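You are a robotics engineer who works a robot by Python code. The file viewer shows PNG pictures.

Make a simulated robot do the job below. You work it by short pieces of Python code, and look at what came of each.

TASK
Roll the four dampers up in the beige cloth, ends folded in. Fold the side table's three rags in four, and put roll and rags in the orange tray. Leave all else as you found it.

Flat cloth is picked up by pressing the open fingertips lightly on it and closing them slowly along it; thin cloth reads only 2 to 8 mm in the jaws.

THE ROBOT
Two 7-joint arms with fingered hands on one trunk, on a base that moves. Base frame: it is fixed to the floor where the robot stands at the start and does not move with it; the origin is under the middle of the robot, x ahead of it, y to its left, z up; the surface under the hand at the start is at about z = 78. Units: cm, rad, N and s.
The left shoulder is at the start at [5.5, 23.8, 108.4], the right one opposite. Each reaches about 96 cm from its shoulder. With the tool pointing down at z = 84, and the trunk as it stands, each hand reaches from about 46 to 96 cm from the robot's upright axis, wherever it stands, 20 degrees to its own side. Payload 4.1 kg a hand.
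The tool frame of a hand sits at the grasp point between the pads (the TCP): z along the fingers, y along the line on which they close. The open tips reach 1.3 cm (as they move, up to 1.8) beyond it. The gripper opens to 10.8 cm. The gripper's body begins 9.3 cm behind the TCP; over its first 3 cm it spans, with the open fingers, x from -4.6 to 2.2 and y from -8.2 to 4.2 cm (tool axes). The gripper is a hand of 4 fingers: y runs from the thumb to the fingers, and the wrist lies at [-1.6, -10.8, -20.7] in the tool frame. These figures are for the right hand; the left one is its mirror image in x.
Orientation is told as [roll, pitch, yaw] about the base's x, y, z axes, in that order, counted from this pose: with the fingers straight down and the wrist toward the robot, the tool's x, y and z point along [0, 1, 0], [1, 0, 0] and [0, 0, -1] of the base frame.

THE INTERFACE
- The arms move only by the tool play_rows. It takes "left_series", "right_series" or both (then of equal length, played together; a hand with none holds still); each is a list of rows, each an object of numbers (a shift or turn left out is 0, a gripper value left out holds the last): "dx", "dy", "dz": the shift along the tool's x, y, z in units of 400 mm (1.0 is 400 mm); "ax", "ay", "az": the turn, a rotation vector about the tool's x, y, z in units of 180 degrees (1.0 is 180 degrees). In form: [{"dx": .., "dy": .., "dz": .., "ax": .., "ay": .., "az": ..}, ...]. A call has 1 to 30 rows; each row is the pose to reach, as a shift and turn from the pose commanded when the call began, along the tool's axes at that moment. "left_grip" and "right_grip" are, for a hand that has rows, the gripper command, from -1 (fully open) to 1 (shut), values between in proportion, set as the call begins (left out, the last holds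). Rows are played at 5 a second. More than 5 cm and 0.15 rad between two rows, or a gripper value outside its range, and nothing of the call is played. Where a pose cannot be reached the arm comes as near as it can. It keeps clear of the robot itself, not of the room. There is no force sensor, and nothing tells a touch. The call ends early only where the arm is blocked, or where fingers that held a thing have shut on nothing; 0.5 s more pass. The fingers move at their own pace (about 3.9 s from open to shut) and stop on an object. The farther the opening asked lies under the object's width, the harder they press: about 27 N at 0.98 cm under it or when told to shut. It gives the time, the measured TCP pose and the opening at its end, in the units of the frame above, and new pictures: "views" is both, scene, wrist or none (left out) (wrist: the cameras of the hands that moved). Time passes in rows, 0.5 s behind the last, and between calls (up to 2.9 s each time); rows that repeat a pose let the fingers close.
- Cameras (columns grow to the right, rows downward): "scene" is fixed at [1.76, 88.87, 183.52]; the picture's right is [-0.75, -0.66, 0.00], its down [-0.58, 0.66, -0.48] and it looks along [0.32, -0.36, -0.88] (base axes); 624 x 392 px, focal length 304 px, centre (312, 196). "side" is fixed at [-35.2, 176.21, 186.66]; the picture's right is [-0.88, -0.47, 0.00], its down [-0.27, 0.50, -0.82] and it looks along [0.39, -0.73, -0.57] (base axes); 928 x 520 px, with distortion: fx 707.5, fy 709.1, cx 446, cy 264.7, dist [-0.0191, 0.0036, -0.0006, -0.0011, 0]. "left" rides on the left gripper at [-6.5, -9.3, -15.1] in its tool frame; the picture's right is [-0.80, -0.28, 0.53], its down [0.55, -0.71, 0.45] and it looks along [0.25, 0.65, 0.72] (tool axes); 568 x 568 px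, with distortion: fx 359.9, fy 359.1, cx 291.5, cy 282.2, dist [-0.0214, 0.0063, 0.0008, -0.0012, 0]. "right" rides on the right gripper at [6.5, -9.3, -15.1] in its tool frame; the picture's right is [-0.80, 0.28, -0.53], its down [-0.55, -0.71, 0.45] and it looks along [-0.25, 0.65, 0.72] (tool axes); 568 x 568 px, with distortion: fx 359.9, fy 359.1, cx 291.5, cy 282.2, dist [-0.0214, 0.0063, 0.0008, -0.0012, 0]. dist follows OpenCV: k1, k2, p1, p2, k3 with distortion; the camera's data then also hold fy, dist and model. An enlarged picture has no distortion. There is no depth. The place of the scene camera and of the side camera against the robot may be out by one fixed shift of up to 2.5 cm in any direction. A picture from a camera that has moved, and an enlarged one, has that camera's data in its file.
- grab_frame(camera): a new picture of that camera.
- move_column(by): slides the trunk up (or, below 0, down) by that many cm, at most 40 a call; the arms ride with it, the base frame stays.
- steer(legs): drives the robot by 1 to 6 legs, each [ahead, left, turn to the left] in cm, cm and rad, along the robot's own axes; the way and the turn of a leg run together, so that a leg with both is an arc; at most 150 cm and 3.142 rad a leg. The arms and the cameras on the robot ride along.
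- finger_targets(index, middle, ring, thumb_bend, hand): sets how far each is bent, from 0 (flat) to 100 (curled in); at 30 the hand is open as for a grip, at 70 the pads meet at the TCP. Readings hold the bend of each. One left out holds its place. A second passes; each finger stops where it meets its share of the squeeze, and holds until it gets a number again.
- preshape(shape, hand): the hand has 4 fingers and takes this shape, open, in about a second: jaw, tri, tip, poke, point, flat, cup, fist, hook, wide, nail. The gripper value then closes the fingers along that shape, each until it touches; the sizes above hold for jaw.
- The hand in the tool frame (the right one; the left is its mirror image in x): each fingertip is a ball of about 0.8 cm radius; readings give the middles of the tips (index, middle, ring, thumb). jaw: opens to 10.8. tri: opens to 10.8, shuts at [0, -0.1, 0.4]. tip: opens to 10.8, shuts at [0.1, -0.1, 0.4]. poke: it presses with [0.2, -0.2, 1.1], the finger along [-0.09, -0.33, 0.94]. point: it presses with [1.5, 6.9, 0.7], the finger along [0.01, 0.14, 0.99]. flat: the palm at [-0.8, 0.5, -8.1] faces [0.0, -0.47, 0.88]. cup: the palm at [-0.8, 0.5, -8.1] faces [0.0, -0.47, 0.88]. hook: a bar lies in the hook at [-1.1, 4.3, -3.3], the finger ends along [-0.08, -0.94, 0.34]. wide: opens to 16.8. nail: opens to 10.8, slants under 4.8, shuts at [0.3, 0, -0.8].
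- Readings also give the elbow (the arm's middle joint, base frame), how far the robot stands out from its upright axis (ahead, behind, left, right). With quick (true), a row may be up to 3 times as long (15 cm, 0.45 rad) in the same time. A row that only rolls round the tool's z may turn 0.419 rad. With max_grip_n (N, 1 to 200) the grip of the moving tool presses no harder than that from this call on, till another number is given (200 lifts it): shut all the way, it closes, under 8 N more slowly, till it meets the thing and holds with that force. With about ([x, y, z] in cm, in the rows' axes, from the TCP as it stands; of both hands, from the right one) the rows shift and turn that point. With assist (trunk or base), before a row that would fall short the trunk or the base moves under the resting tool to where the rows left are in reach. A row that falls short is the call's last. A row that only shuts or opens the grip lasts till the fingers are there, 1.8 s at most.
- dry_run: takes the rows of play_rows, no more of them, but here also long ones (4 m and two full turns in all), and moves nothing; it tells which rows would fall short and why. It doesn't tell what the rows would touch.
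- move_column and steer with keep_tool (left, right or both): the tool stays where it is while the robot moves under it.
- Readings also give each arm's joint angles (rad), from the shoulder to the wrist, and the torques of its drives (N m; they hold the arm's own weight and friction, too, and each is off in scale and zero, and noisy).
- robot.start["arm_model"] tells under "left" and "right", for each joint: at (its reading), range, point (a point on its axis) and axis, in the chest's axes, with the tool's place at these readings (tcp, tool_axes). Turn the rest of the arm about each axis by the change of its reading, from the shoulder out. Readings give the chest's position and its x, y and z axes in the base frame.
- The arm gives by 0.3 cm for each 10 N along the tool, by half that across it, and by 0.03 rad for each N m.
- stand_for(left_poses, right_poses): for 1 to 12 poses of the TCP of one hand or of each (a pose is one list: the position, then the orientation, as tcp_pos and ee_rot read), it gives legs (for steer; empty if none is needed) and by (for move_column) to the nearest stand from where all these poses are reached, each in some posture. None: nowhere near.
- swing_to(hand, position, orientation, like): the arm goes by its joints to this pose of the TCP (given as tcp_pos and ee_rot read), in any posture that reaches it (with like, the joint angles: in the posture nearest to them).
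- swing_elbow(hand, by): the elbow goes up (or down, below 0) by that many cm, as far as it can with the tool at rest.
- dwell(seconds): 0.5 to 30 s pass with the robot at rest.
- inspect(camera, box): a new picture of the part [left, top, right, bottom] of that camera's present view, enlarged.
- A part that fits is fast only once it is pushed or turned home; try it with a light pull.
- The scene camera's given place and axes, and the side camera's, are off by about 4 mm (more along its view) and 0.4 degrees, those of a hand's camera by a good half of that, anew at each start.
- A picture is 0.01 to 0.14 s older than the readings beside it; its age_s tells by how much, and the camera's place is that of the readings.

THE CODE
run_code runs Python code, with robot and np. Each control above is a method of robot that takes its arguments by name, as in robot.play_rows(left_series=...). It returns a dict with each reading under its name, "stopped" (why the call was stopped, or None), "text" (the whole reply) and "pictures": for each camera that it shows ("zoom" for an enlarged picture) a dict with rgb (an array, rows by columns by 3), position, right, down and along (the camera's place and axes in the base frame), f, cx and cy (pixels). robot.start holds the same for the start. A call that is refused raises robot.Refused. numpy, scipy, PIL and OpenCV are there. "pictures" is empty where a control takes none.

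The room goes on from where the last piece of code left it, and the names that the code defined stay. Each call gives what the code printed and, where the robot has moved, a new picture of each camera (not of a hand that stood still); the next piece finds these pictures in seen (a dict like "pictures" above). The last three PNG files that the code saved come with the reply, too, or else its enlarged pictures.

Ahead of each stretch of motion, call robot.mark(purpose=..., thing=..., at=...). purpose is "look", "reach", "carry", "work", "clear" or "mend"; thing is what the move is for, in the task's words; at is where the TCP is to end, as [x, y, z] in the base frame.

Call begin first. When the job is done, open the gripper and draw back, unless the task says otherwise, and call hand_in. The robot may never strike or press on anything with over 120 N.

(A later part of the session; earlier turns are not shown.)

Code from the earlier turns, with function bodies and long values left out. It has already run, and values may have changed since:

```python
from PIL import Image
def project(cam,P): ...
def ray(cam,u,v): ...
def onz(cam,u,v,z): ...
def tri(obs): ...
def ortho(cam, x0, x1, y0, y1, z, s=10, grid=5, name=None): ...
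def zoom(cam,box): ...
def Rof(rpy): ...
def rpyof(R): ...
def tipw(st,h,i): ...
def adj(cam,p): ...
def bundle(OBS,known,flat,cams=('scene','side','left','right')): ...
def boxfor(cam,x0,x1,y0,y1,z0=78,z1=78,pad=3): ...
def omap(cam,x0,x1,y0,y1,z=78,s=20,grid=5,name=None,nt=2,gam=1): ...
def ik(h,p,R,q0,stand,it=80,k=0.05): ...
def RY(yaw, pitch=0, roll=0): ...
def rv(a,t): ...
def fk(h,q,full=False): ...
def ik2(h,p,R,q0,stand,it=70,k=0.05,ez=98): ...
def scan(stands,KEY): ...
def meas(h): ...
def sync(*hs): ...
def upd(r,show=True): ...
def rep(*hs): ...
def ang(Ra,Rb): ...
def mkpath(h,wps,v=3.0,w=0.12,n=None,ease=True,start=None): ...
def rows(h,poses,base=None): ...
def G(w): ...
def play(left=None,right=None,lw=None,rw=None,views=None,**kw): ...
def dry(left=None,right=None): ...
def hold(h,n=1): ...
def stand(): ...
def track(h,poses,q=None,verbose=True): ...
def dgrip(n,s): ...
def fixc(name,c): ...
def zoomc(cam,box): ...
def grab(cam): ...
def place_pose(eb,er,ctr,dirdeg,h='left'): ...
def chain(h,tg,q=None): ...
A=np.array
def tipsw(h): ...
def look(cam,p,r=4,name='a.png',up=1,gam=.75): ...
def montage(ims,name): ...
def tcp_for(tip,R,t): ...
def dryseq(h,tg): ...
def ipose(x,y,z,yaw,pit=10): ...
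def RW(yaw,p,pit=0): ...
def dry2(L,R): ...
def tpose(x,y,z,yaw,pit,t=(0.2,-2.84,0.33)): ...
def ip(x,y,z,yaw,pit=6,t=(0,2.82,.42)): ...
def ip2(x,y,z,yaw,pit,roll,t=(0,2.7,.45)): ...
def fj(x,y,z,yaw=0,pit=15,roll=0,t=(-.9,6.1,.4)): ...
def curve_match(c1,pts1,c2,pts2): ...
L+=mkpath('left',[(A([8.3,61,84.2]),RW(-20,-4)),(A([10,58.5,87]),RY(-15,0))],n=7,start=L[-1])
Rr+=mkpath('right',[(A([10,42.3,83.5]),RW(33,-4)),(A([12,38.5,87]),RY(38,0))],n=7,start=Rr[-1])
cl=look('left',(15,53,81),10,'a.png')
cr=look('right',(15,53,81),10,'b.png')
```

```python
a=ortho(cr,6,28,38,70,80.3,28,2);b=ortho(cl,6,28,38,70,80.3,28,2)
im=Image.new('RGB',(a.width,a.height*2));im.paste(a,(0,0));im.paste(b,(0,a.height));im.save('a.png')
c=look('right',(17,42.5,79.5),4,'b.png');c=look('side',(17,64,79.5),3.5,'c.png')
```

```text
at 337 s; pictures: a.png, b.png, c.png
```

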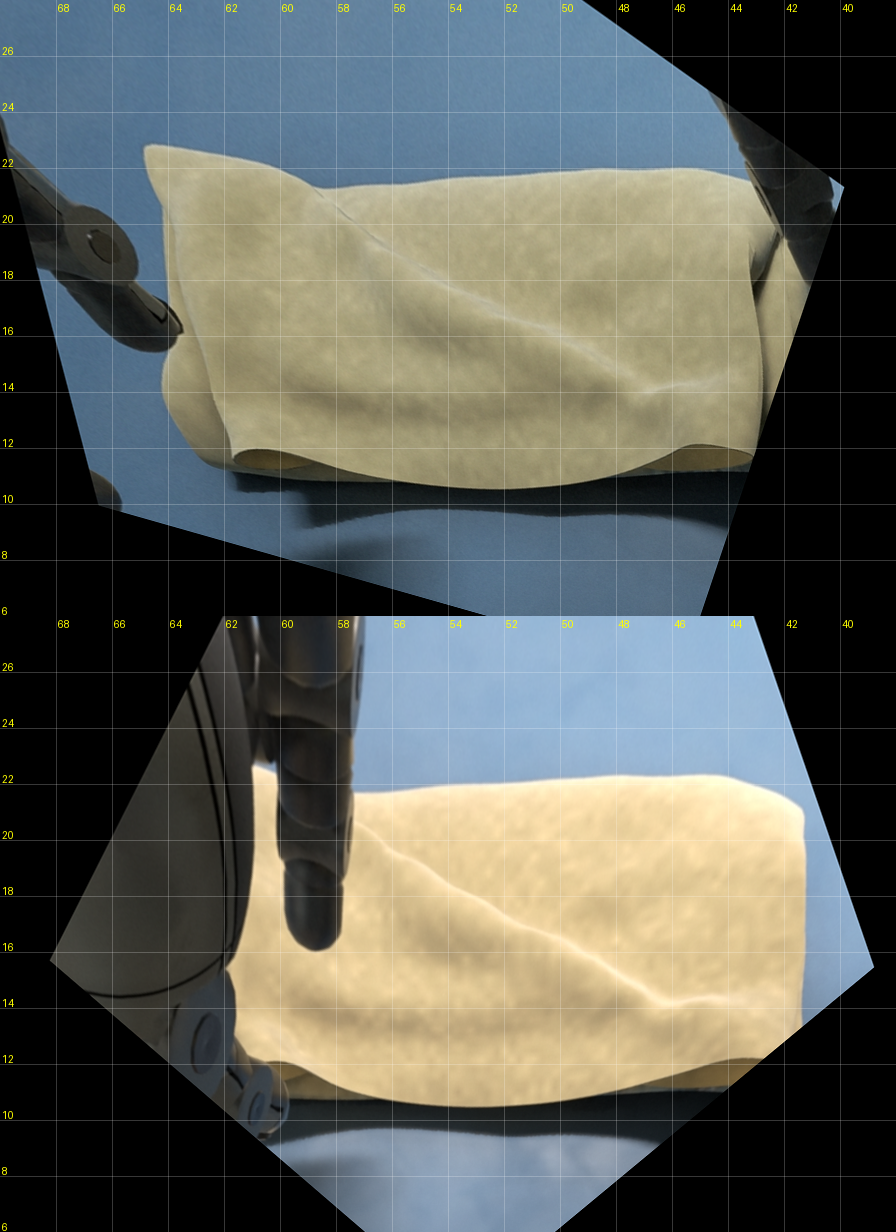

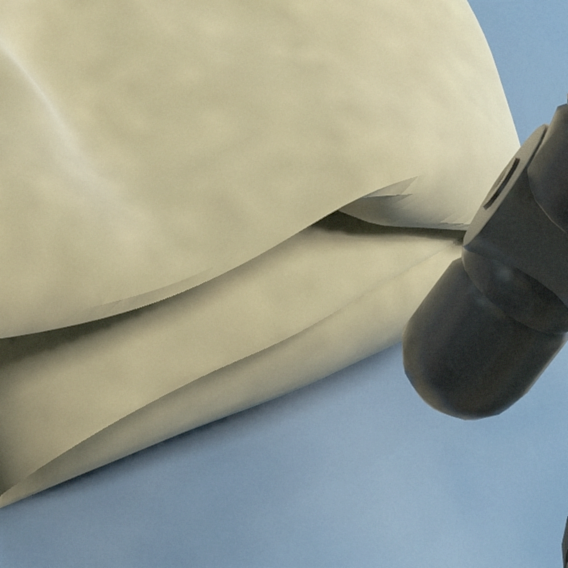

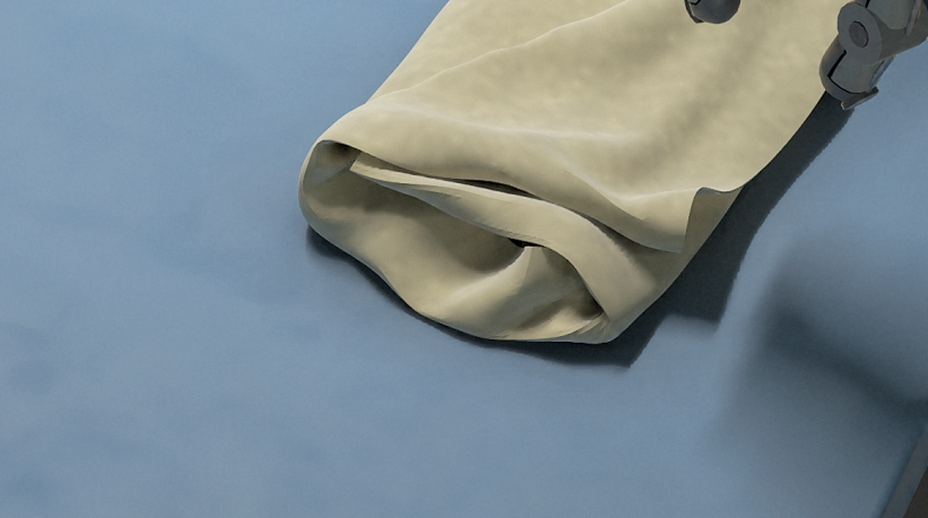

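```python
cl1=look('left',(11.7,44.5,81),3.5,None);cr1=look('right',(11.7,44.5,81),3.5,None)
cl2=look('left',(11.7,59.5,81),3.5,None);cr2=look('right',(11.7,60,81),3.5,None);cs2=look('side',(11.7,60,81),2.5,'c.png')
for n,(a,b) in (('a.png',(cl1,cr1)),('b.png',(cl2,cr2))):
    im=Image.new('RGB',(1136,568));im.paste(a['im'],(0,0));im.paste(b['im'],(568,0));im.save(n)
```

```text
at 337 s; pictures: c.png, a.png, b.png
```

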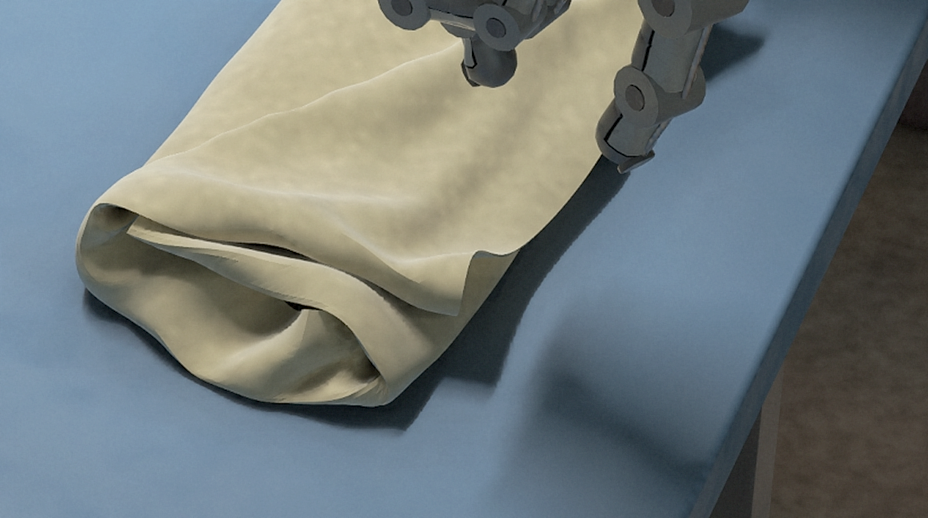

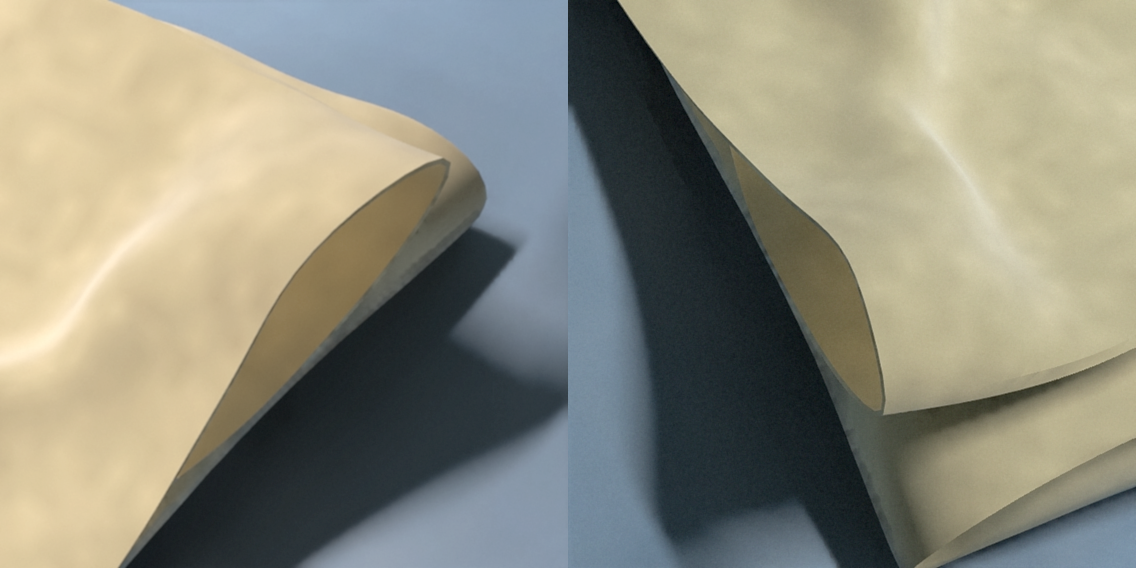

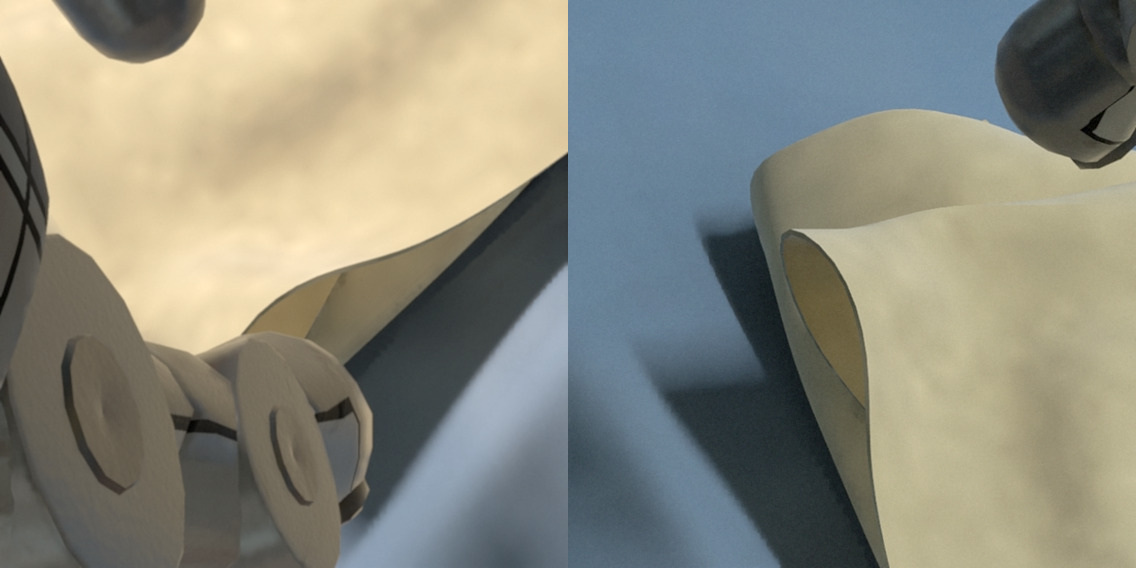

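```python
print('R fold',tri([(cl1,446,162),(cr1,883-568,412)]))
print('R top',tri([(cl1,292,277),(cr1,828-568,232)]))
print('L fold',tri([(cr2,787-568,233),(cs2,460,314)]))
print('L top',tri([(cr2,850-568,290),(cs2,474,253)]))
curve_match(cl2,[(270,303),(310,278),(345,266),(420,243),(490,205)],cs2,[(460,314),(467,280),(474,253),(500,255),(520,248),(560,208),(600,155)])
print(dryseq('left',[((10.5,60.5,84),-15,-25,0),((11,60,81.2),-15,-25,0),((20,60,88),-15,-10,0),((34,60,81),-17,0,0)]))
print(dryseq('right',[((10.5,44,84),28,-22,0),((11,44.5,81.2),28,-22,0),((20,44.5,88),28,-10,0),((37,44.5,81),28,0,0)]))
```

```text
R fold (array([10.89, 42.67, 81.86]), array([0.03, 0.03]))
R top (array([11.09, 44.89, 82.14]), array([0.02, 0.02]))
L fold (array([11.41, 61.5 , 80.36]), array([0.08, 0.08]))
L top (array([11.64, 59.82, 81.15]), array([0.08, 0.08]))
[11.78 59.83 80.8 ] [0.01 0.01]
[11.68 59.24 80.75] [0. 0.]
[12.19 59.05 79.43] [0. 0.]
[12.61 58.35 77.68] [0. 0.]
[10.89 56.99 80.31] [0. 0.]
every row is in reach
every row is in reach
at 337 s; pictures: scene, side
```

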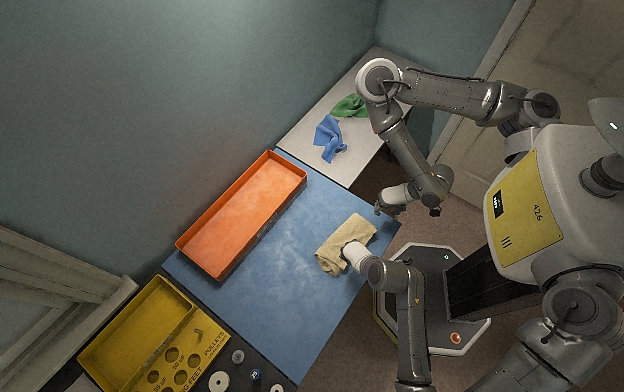

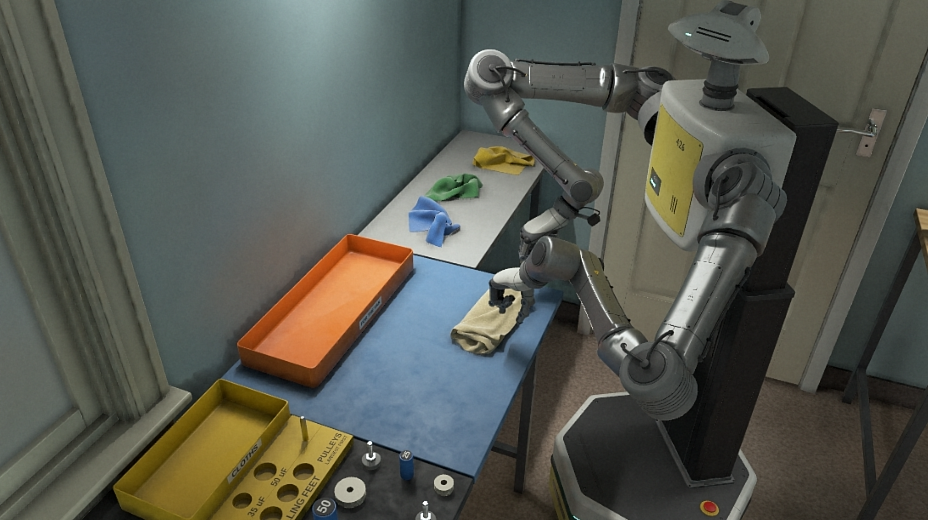

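```python
TL=(.25,-2.52,.25);TRr=(-.26,-2.52,.33)
def th(h,x,y,z,yaw,p,t=None):
    R=RW(yaw,p);return tcp_for((x,y,z),R,t or (TL if h=='left' else TRr)),R
robot.mark(purpose='mend',thing='beige cloth: take the tail by both corners to wind it tighter',at=list(th('left',11.8,60.2,79.6,-15,-30)[0]))
L=mkpath('left',[th('left',8.6,60.3,82.5,-15,-22),th('left',9.3,60.4,79.5,-15,-30)],n=9)
Rr=mkpath('right',[th('right',8.6,42.5,83,30,-22),th('right',9.2,43.7,80.4,26,-30)],n=9)
L+=mkpath('left',[th('left',11.8,60.2,79.6,-15,-30)],n=5,start=L[-1])
Rr+=mkpath('right',[th('right',11.7,44.1,80.5,26,-30)],n=5,start=Rr[-1])
t=dry2(L,Rr);print(t)
if t.startswith('every'):
    r=play(L,Rr,max_grip_n=20)
    rep('left');rep('right');print(tipsw('left'),tipsw('right'))
    cl=look('left',(12,60,80.5),4,'a.png');cr=look('right',(12,44,81),4,'b.png');cs=look('side',(13,58,80.5),5,'c.png')
```

```text
every row is in reach
left [13.67 59.27 80.97] cmd [13.73 59.31 81.  ] rpy [  8.31 -28.82 -17.42] w 3.4 elb [-37.3, 74.6, 93.6] 
   tips [[0.03, 2.53, 0.48], [0.95, -0.43, -5.07], [2.73, -0.64, -5.97], [0.25, -2.52, 0.25]] 
   q [0.237, 0.724, -1.03, 2.079, -0.159, -0.515, 0.654] tq [10.34, 5.56, 4.17, 9.17, -1.43, 0.92, -0.02]
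right [13.42 45.29 81.68] cmd [13.4  45.44 81.86] rpy [-14.09 -26.59  29.22] w 3.25 elb [17.6, 44.3, 119.3] 
   tips [[-0.07, 2.38, 0.54], [-0.91, -0.39, -5.08], [-2.74, -0.73, -6.06], [-0.26, -2.52, 0.33]] 
   q [1.587, -0.024, -2.168, 2.025, -2.363, 1.97, -0.417] tq [17.38, 6.73, 6.48, 3.87, 0.68, 1.02, -0.2]
[array([16.03, 58.63, 81.78]), array([11.75, 60.17, 79.57])] [array([15.57, 46.27, 82.29]), array([11.72, 43.96, 80.32])]
at 341 s; pictures: scene, right, left, side, a.png, b.png, c.png
```

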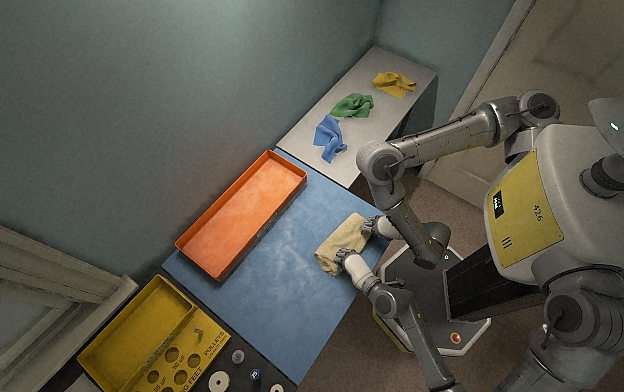

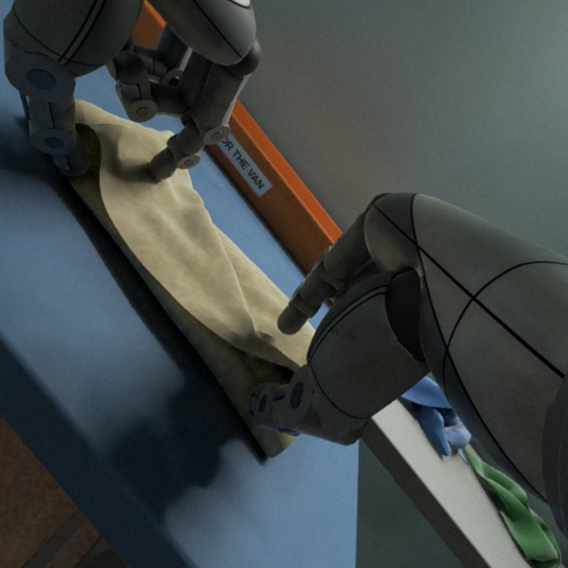

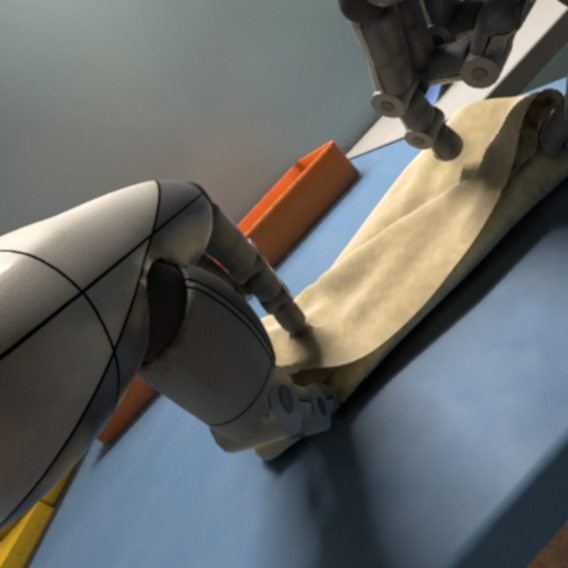

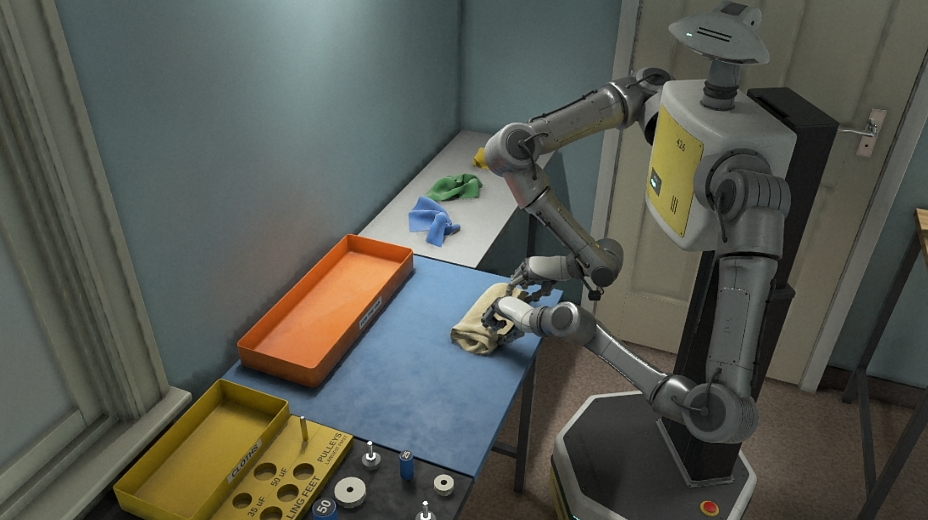

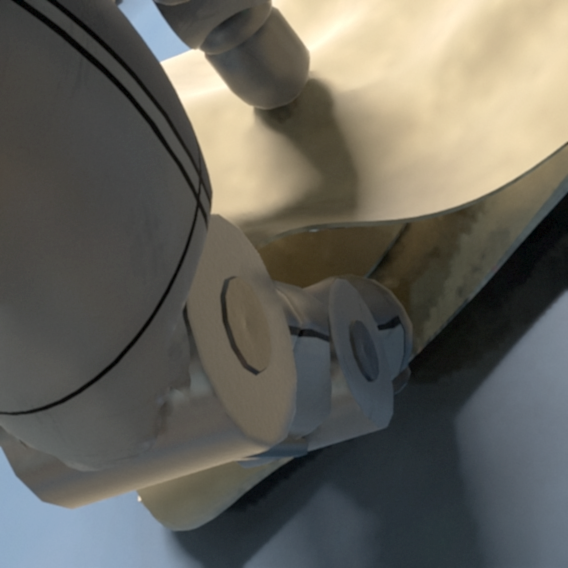

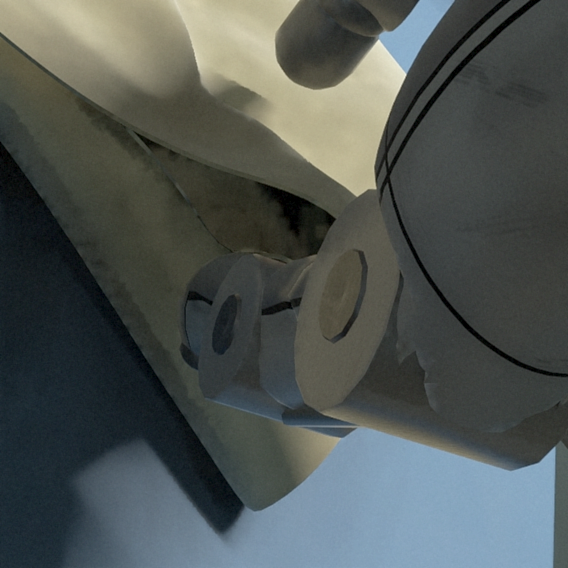

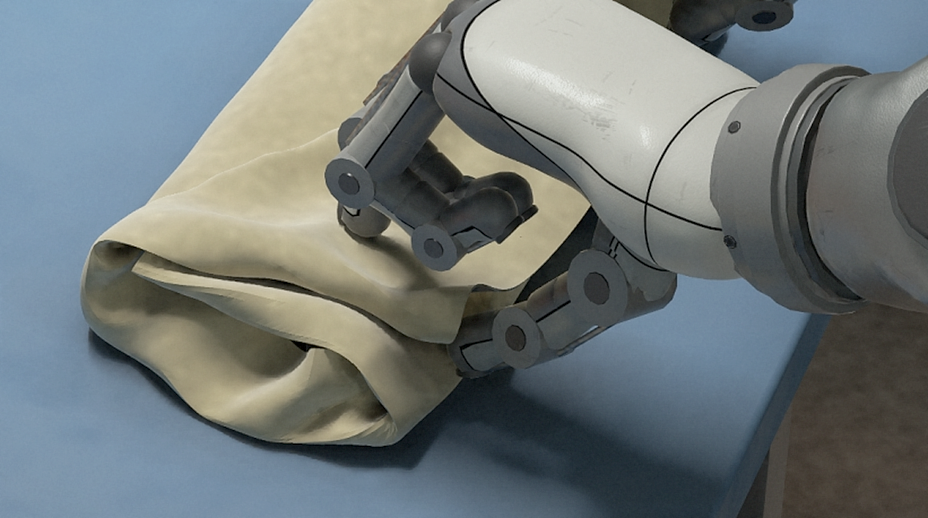

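```python
TC=(-.1,-.7,.4)
L=mkpath('left',[th('left',12.3,60.2,80.8,-15,-30,TC)],n=7,ease=False);L+=[L[-1]]
Rr=mkpath('right',[th('right',12.4,44.2,81.35,26,-30,TC)],n=7,ease=False);Rr+=[Rr[-1]]
r=play(L,Rr,lw=0,rw=0,max_grip_n=18)
L=mkpath('left',[(A([13.8,60.1,84.2]),RW(-15,-22))],n=5);Rr=mkpath('right',[(A([13.8,44.4,84.6]),RW(26,-22))],n=5)
r=play(L,Rr,max_grip_n=18)
rep('left');rep('right')
cl=look('left',(14,52,82),10,'a.png');cr=look('right',(14,52,82),10,'b.png');cs=look('side',(15,58,81),6,'c.png')
```

```text
left [13.76 60.07 84.1 ] cmd [13.8 60.1 84.2] rpy [  6.19 -21.31 -15.87] w 0.0 elb [-33.6, 79.5, 98.0] 
   tips [[-0.19, 0.24, 0.41], [0.86, -0.36, -6.43], [2.75, -0.51, -7.13], [-0.12, -1.1, 0.4]] 
   q [0.421, 0.813, -1.117, 2.197, 0.03, -0.731, 0.703] tq [14.24, 5.21, 5.47, 8.55, -1.57, 0.48, -0.1]
right [13.76 44.28 84.42] cmd [13.8 44.4 84.6] rpy [-10.03 -19.71  27.62] w 0.0 elb [21.2, 42.1, 123.4] 
   tips [[0.15, 0.52, 0.45], [-0.91, -0.32, -6.38], [-2.66, -0.48, -7.1], [0.12, -0.81, 0.46]] 
   q [1.649, 0.115, -2.094, 2.169, -2.363, 1.876, -0.429] tq [17.32, 6.39, 6.41, 3.52, 0.56, 0.95, -0.18]
at 345 s; pictures: scene, right, left, side, a.png, b.png, c.png
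```

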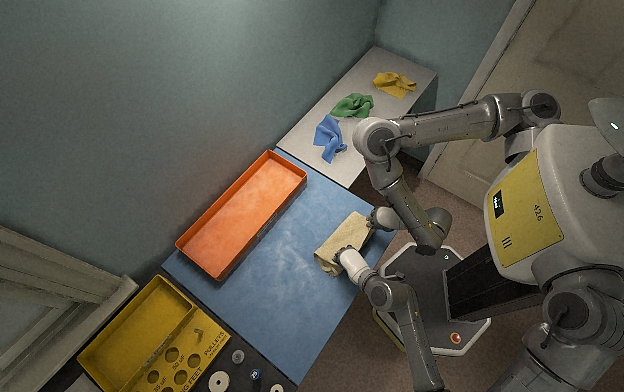

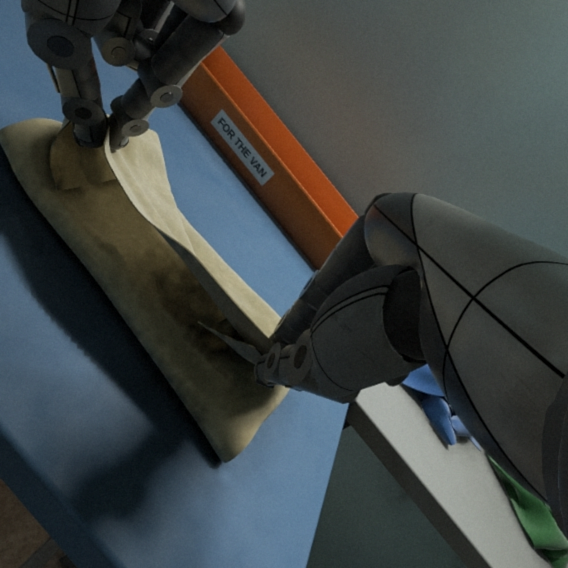

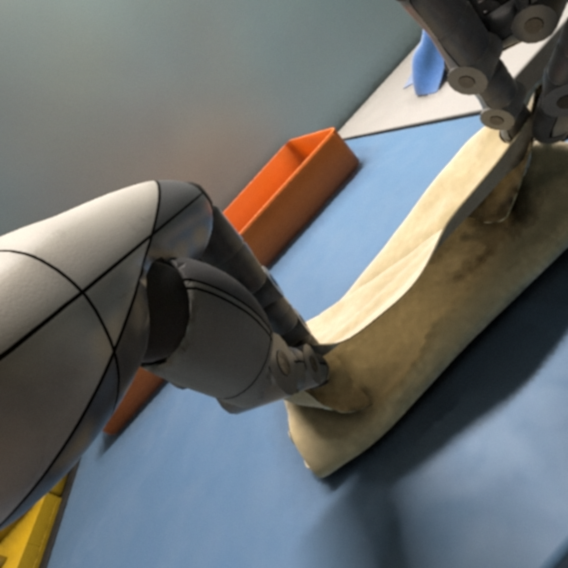

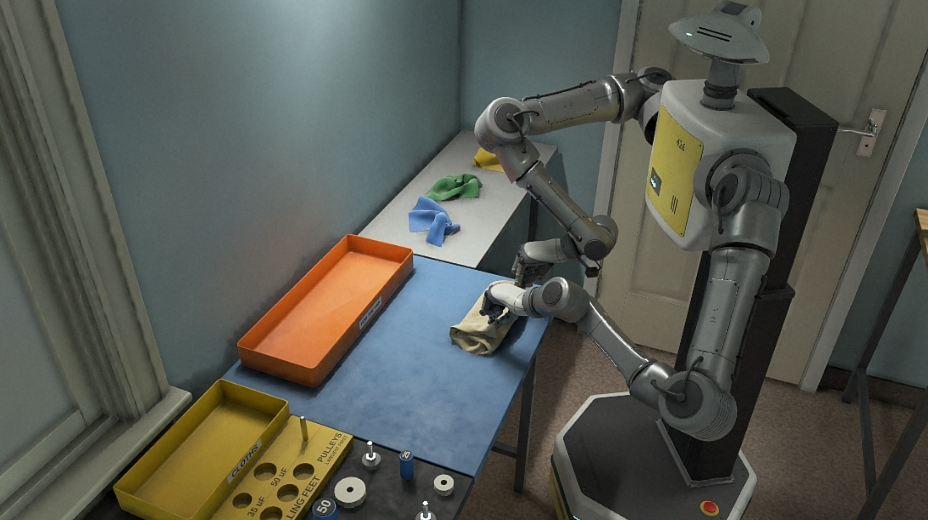

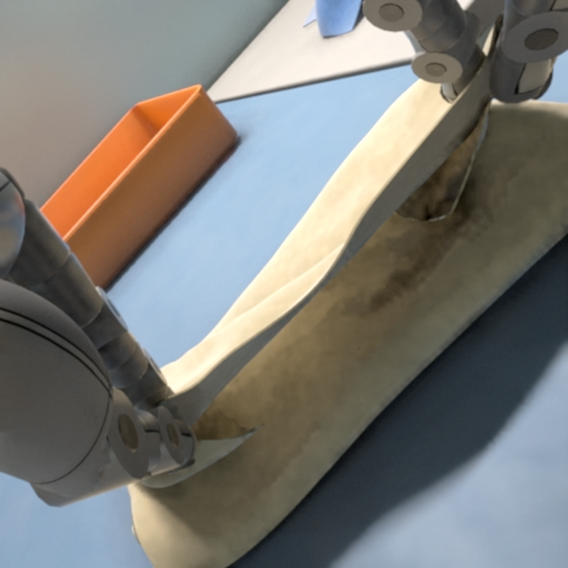

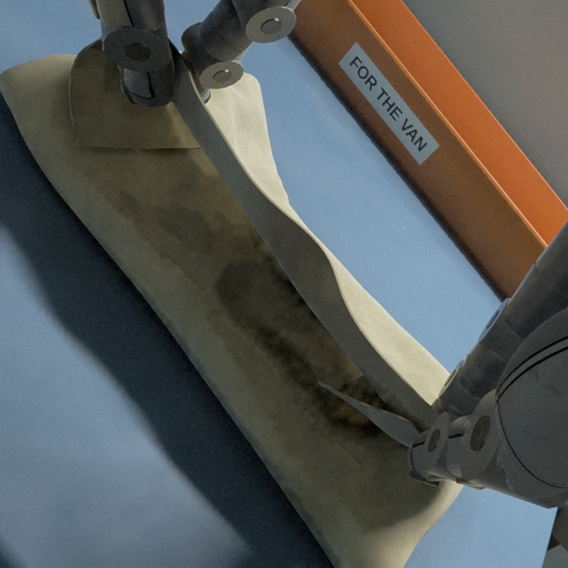

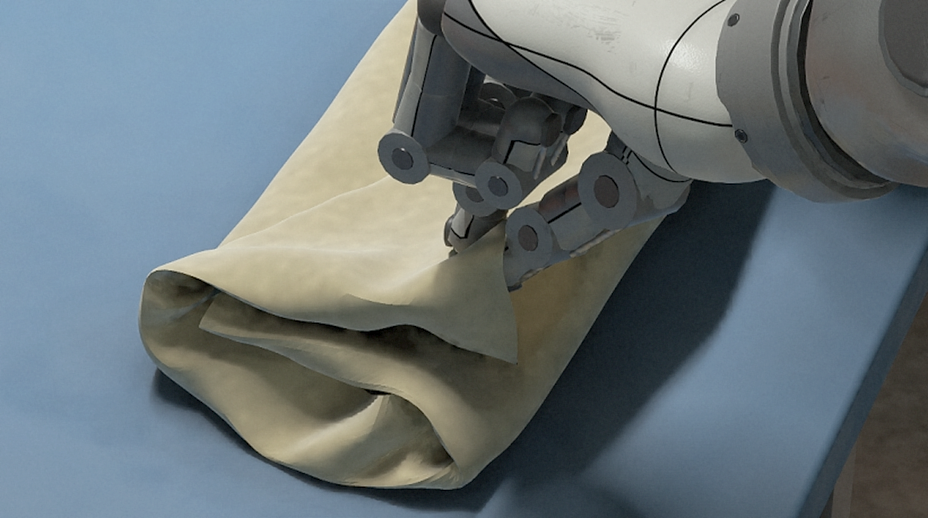

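```python
robot.mark(purpose='mend',thing='beige cloth: open the tail to draw the row tight',at=[33,60,80.3])
L=mkpath('left',[(A([17,60,88]),RW(-16,-14)),(A([23,60,89.3]),RW(-17,-4)),(A([29.5,60,86]),RW(-17,6)),(A([32.8,60,80.4]),RW(-17,12))],v=1.9)
Rr=mkpath('right',[(A([17,44.4,88.3]),RW(27,-14)),(A([23,44.4,89.6]),RW(28,-4)),(A([29.6,44.4,86.2]),RW(28,6)),(A([33.0,44.4,80.6]),RW(28,12))],n=len(L))
r=play(L,Rr,max_grip_n=18)
rep('left');rep('right')
cl=look('left',(25,52,80),11,'a.png');omap('scene',6,40,38,70,79.5,24,2,'b.png');cs=look('side',(21,58,80),8,'c.png')
```

```text
left [32.8  59.91 80.41] cmd [32.8 60.  80.4] rpy [ -3.5  11.4 -17.3] w 0.0 elb [-5.2, 75.0, 108.7] 
   tips [[-0.19, 0.24, 0.41], [0.86, -0.36, -6.43], [2.75, -0.51, -7.13], [-0.11, -0.9, 0.44]] 
   q [1.119, 0.386, -1.302, 1.4, 1.084, -0.972, 0.363] tq [24.06, 4.93, 7.4, 2.58, -1.68, 0.44, -0.02]
right [33.03 44.16 80.41] cmd [33.  44.4 80.6] rpy [ 5.9  10.43 28.48] w 0.0 elb [33.9, 19.6, 130.4] 
   tips [[0.15, 0.52, 0.45], [-0.91, -0.32, -6.38], [-2.69, -0.4, -7.14], [0.12, -0.81, 0.46]] 
   q [1.637, 0.822, -2.175, 1.787, -2.271, 0.644, -1.196] tq [21.87, 7.55, 6.88, 0.36, 0.32, 0.24, -0.37]
at 350 s; pictures: scene, right, left, side, a.png, b.png, c.png
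```

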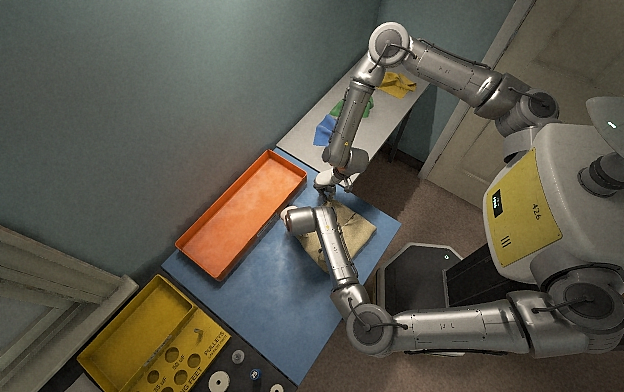

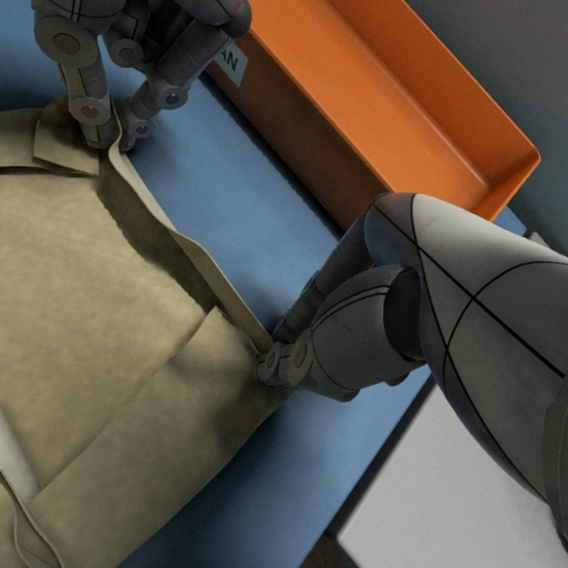

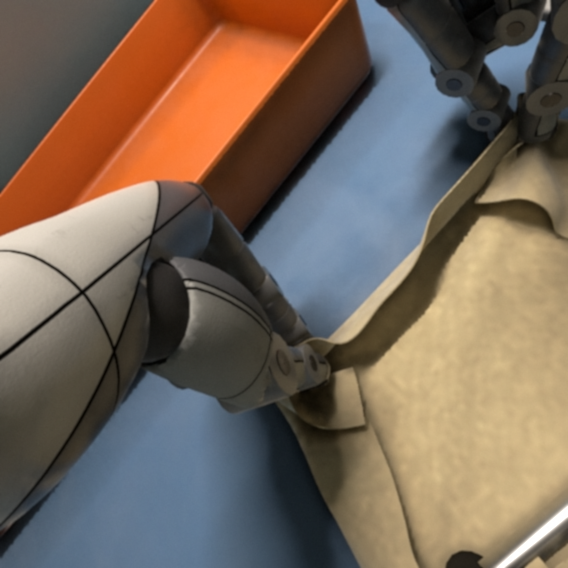

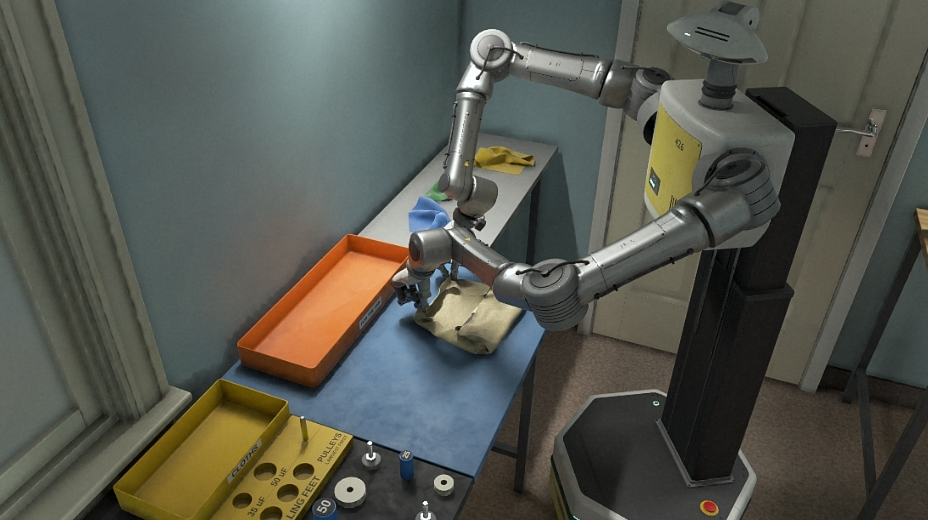

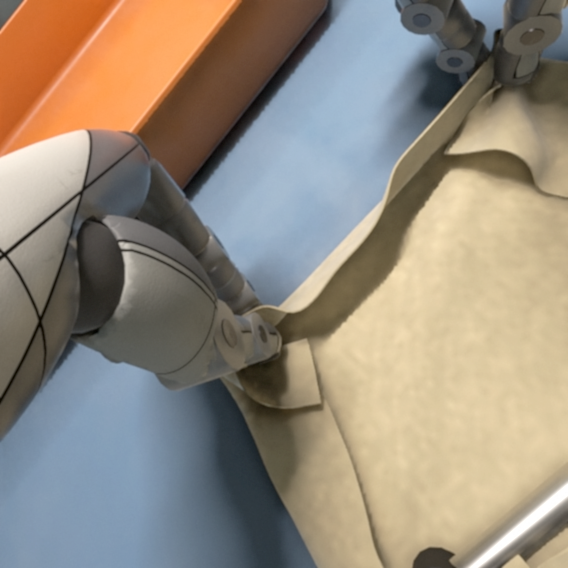

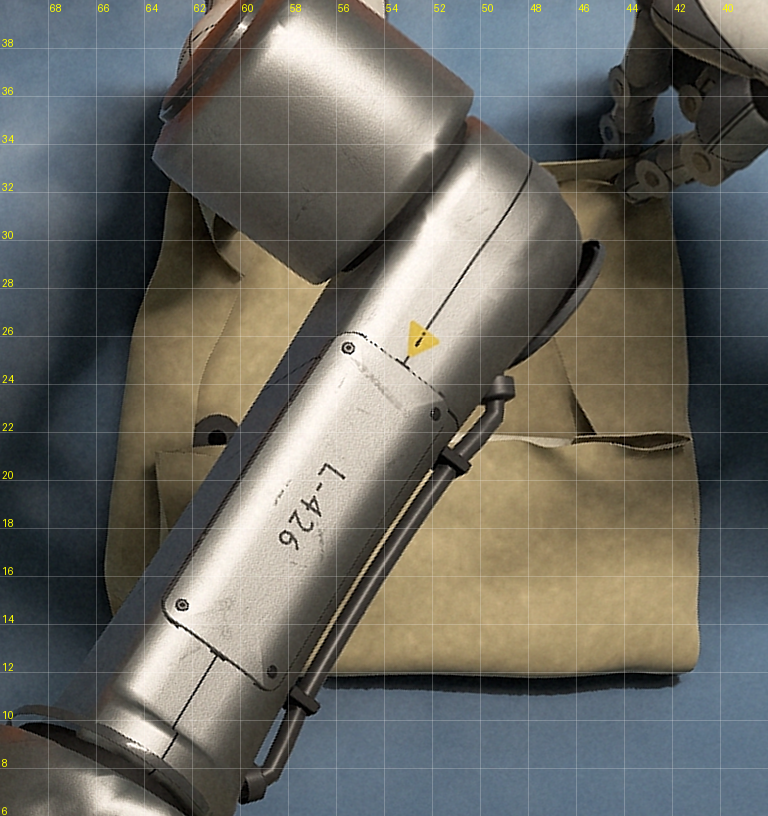

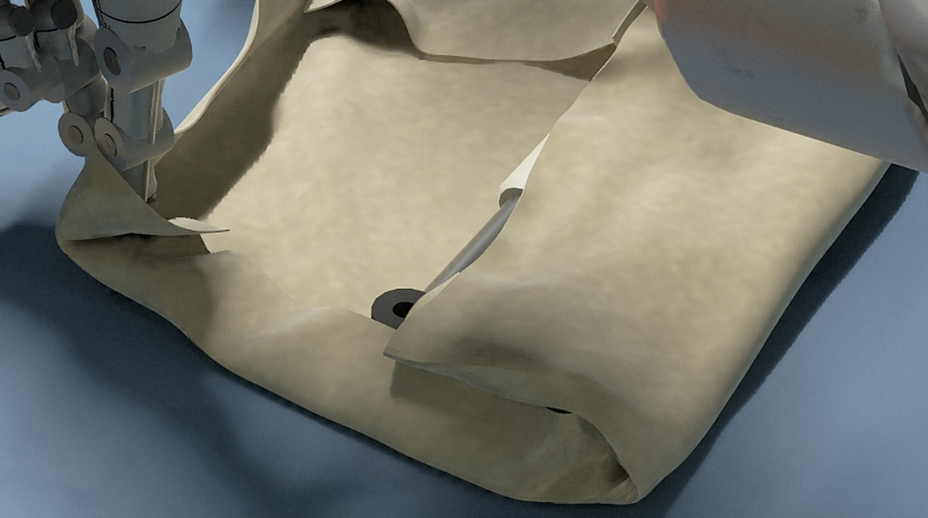

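```python
L=mkpath('left',[(A([34.0,59.6,80.6]),RW(-17,6))],n=4,ease=False)
L+=mkpath('left',[(A([34.2,59.6,84]),RW(-17,6)),(A([24,57.5,87.5]),RY(-5,12))],v=2.4,start=L[-1])
Rr=hold('right',4)+mkpath('right',[(A([33.0,44.4,80.3]),RY(58,5))],n=len(L)-4)
r=play(L,Rr,lw=4,max_grip_n=18)
upd(robot.preshape(shape='jaw',hand='left'))
cl=look('left',(22,52,80),11,None);ortho(cl,10,36,38,68,79.3,28,2,'a.png')
cs=look('side',(24,56,80),9,'c.png');rep('right')
```

```text
right [33.02 44.17 80.11] cmd [33.  44.4 80.3] rpy [ 0.17  4.98 57.93] w 0.0 elb [34.5, 17.0, 129.3] 
   tips [[0.15, 0.52, 0.45], [-0.91, -0.32, -6.38], [-2.69, -0.4, -7.14], [0.1, -0.81, 0.46]] 
   q [1.585, 0.883, -2.121, 1.812, -2.45, 0.51, -1.625] tq [22.56, 7.3, 8.27, 0.78, 0.16, -0.1, -0.3]
at 354 s; pictures: scene, right, left, side, a.png, c.png
```

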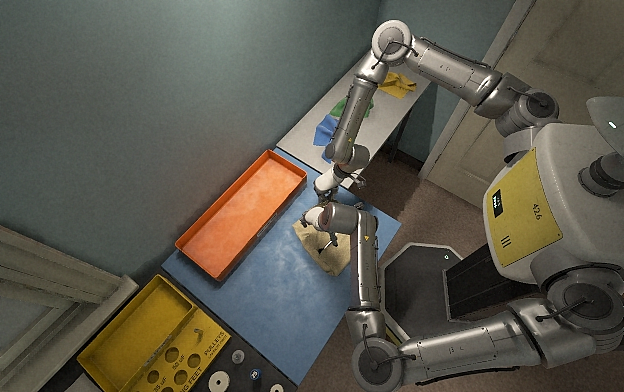

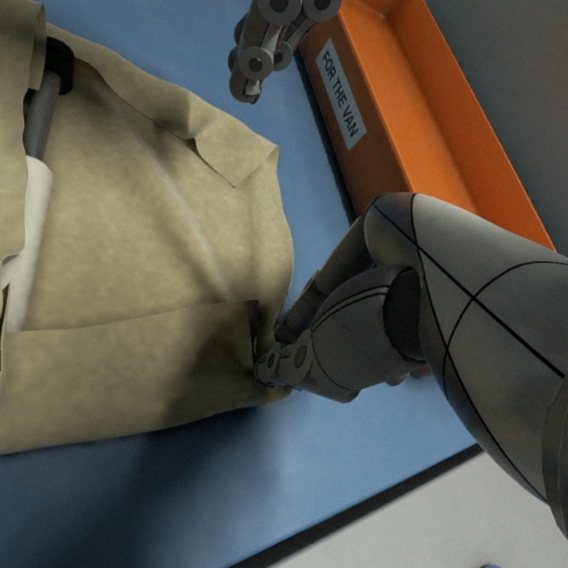

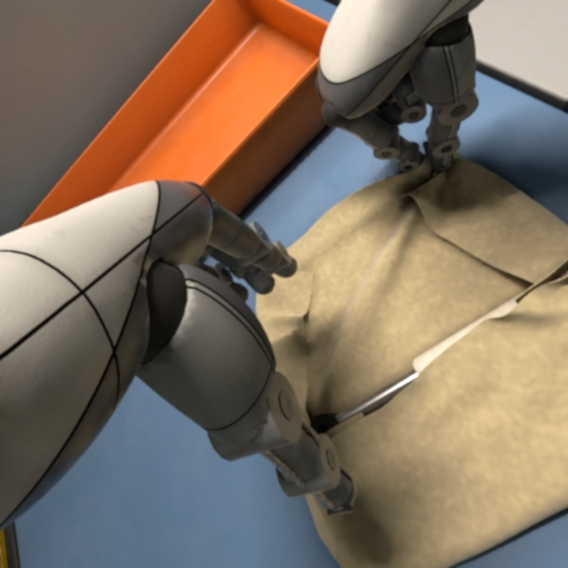

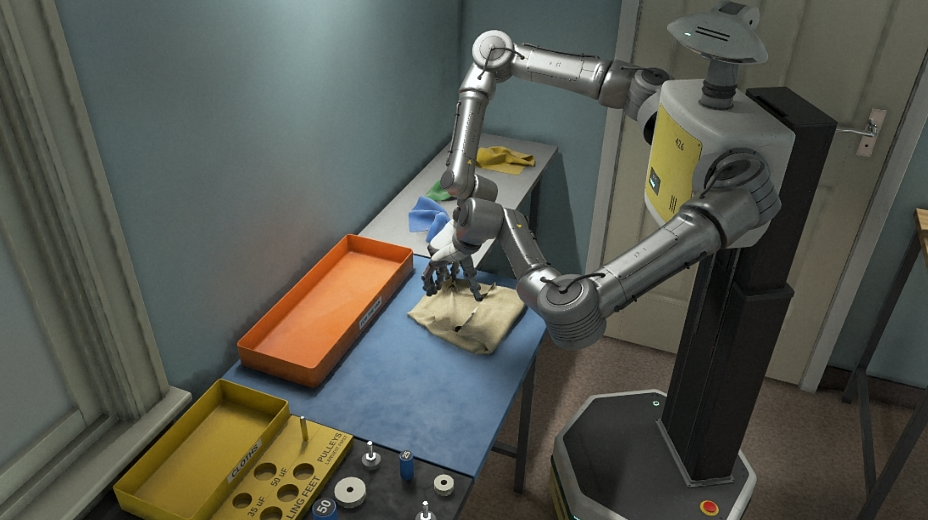

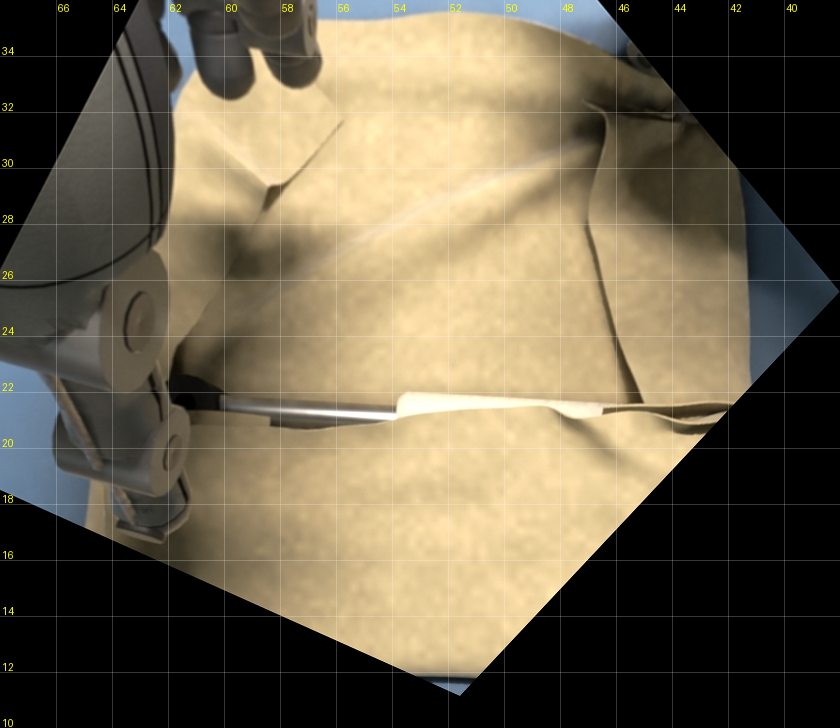

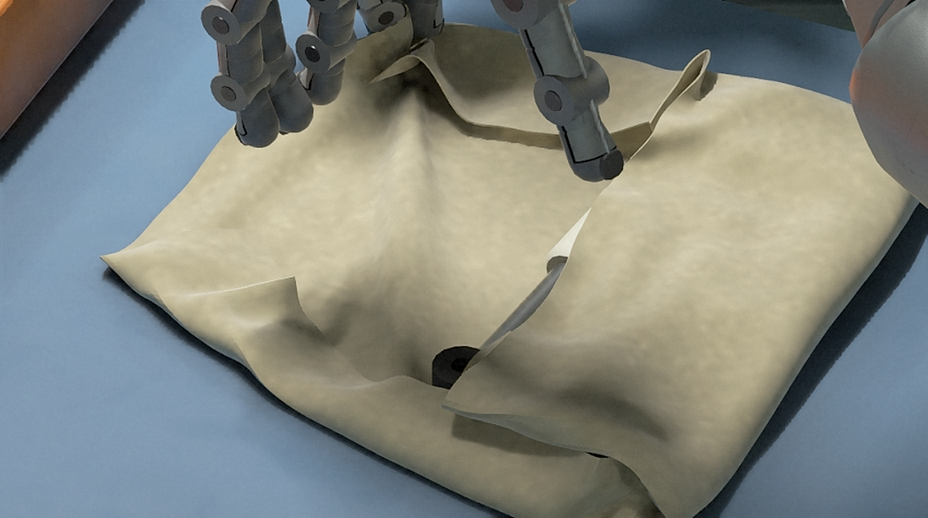

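```python
robot.mark(purpose='mend',thing='dampers: push the row tight into the inner fold',at=list(fj(18.6,50.2,79.35,5)[0]))
L=mkpath('left',[fj(24.3,50.3,83,4),fj(23.9,50,79.45,5)],v=2)
L+=mkpath('left',[fj(20.5,50,79.35,5)],v=.7,start=L[-1])
r=play(L)
cl=look('left',(20,51,80),10,'a.png');cs=look('side',(22,56,80),10,'b.png');omap('scene',6,40,38,70,79.5,24,2,'c.png')
```

```text
at 358 s; pictures: scene, left, side, a.png, b.png, c.png
```

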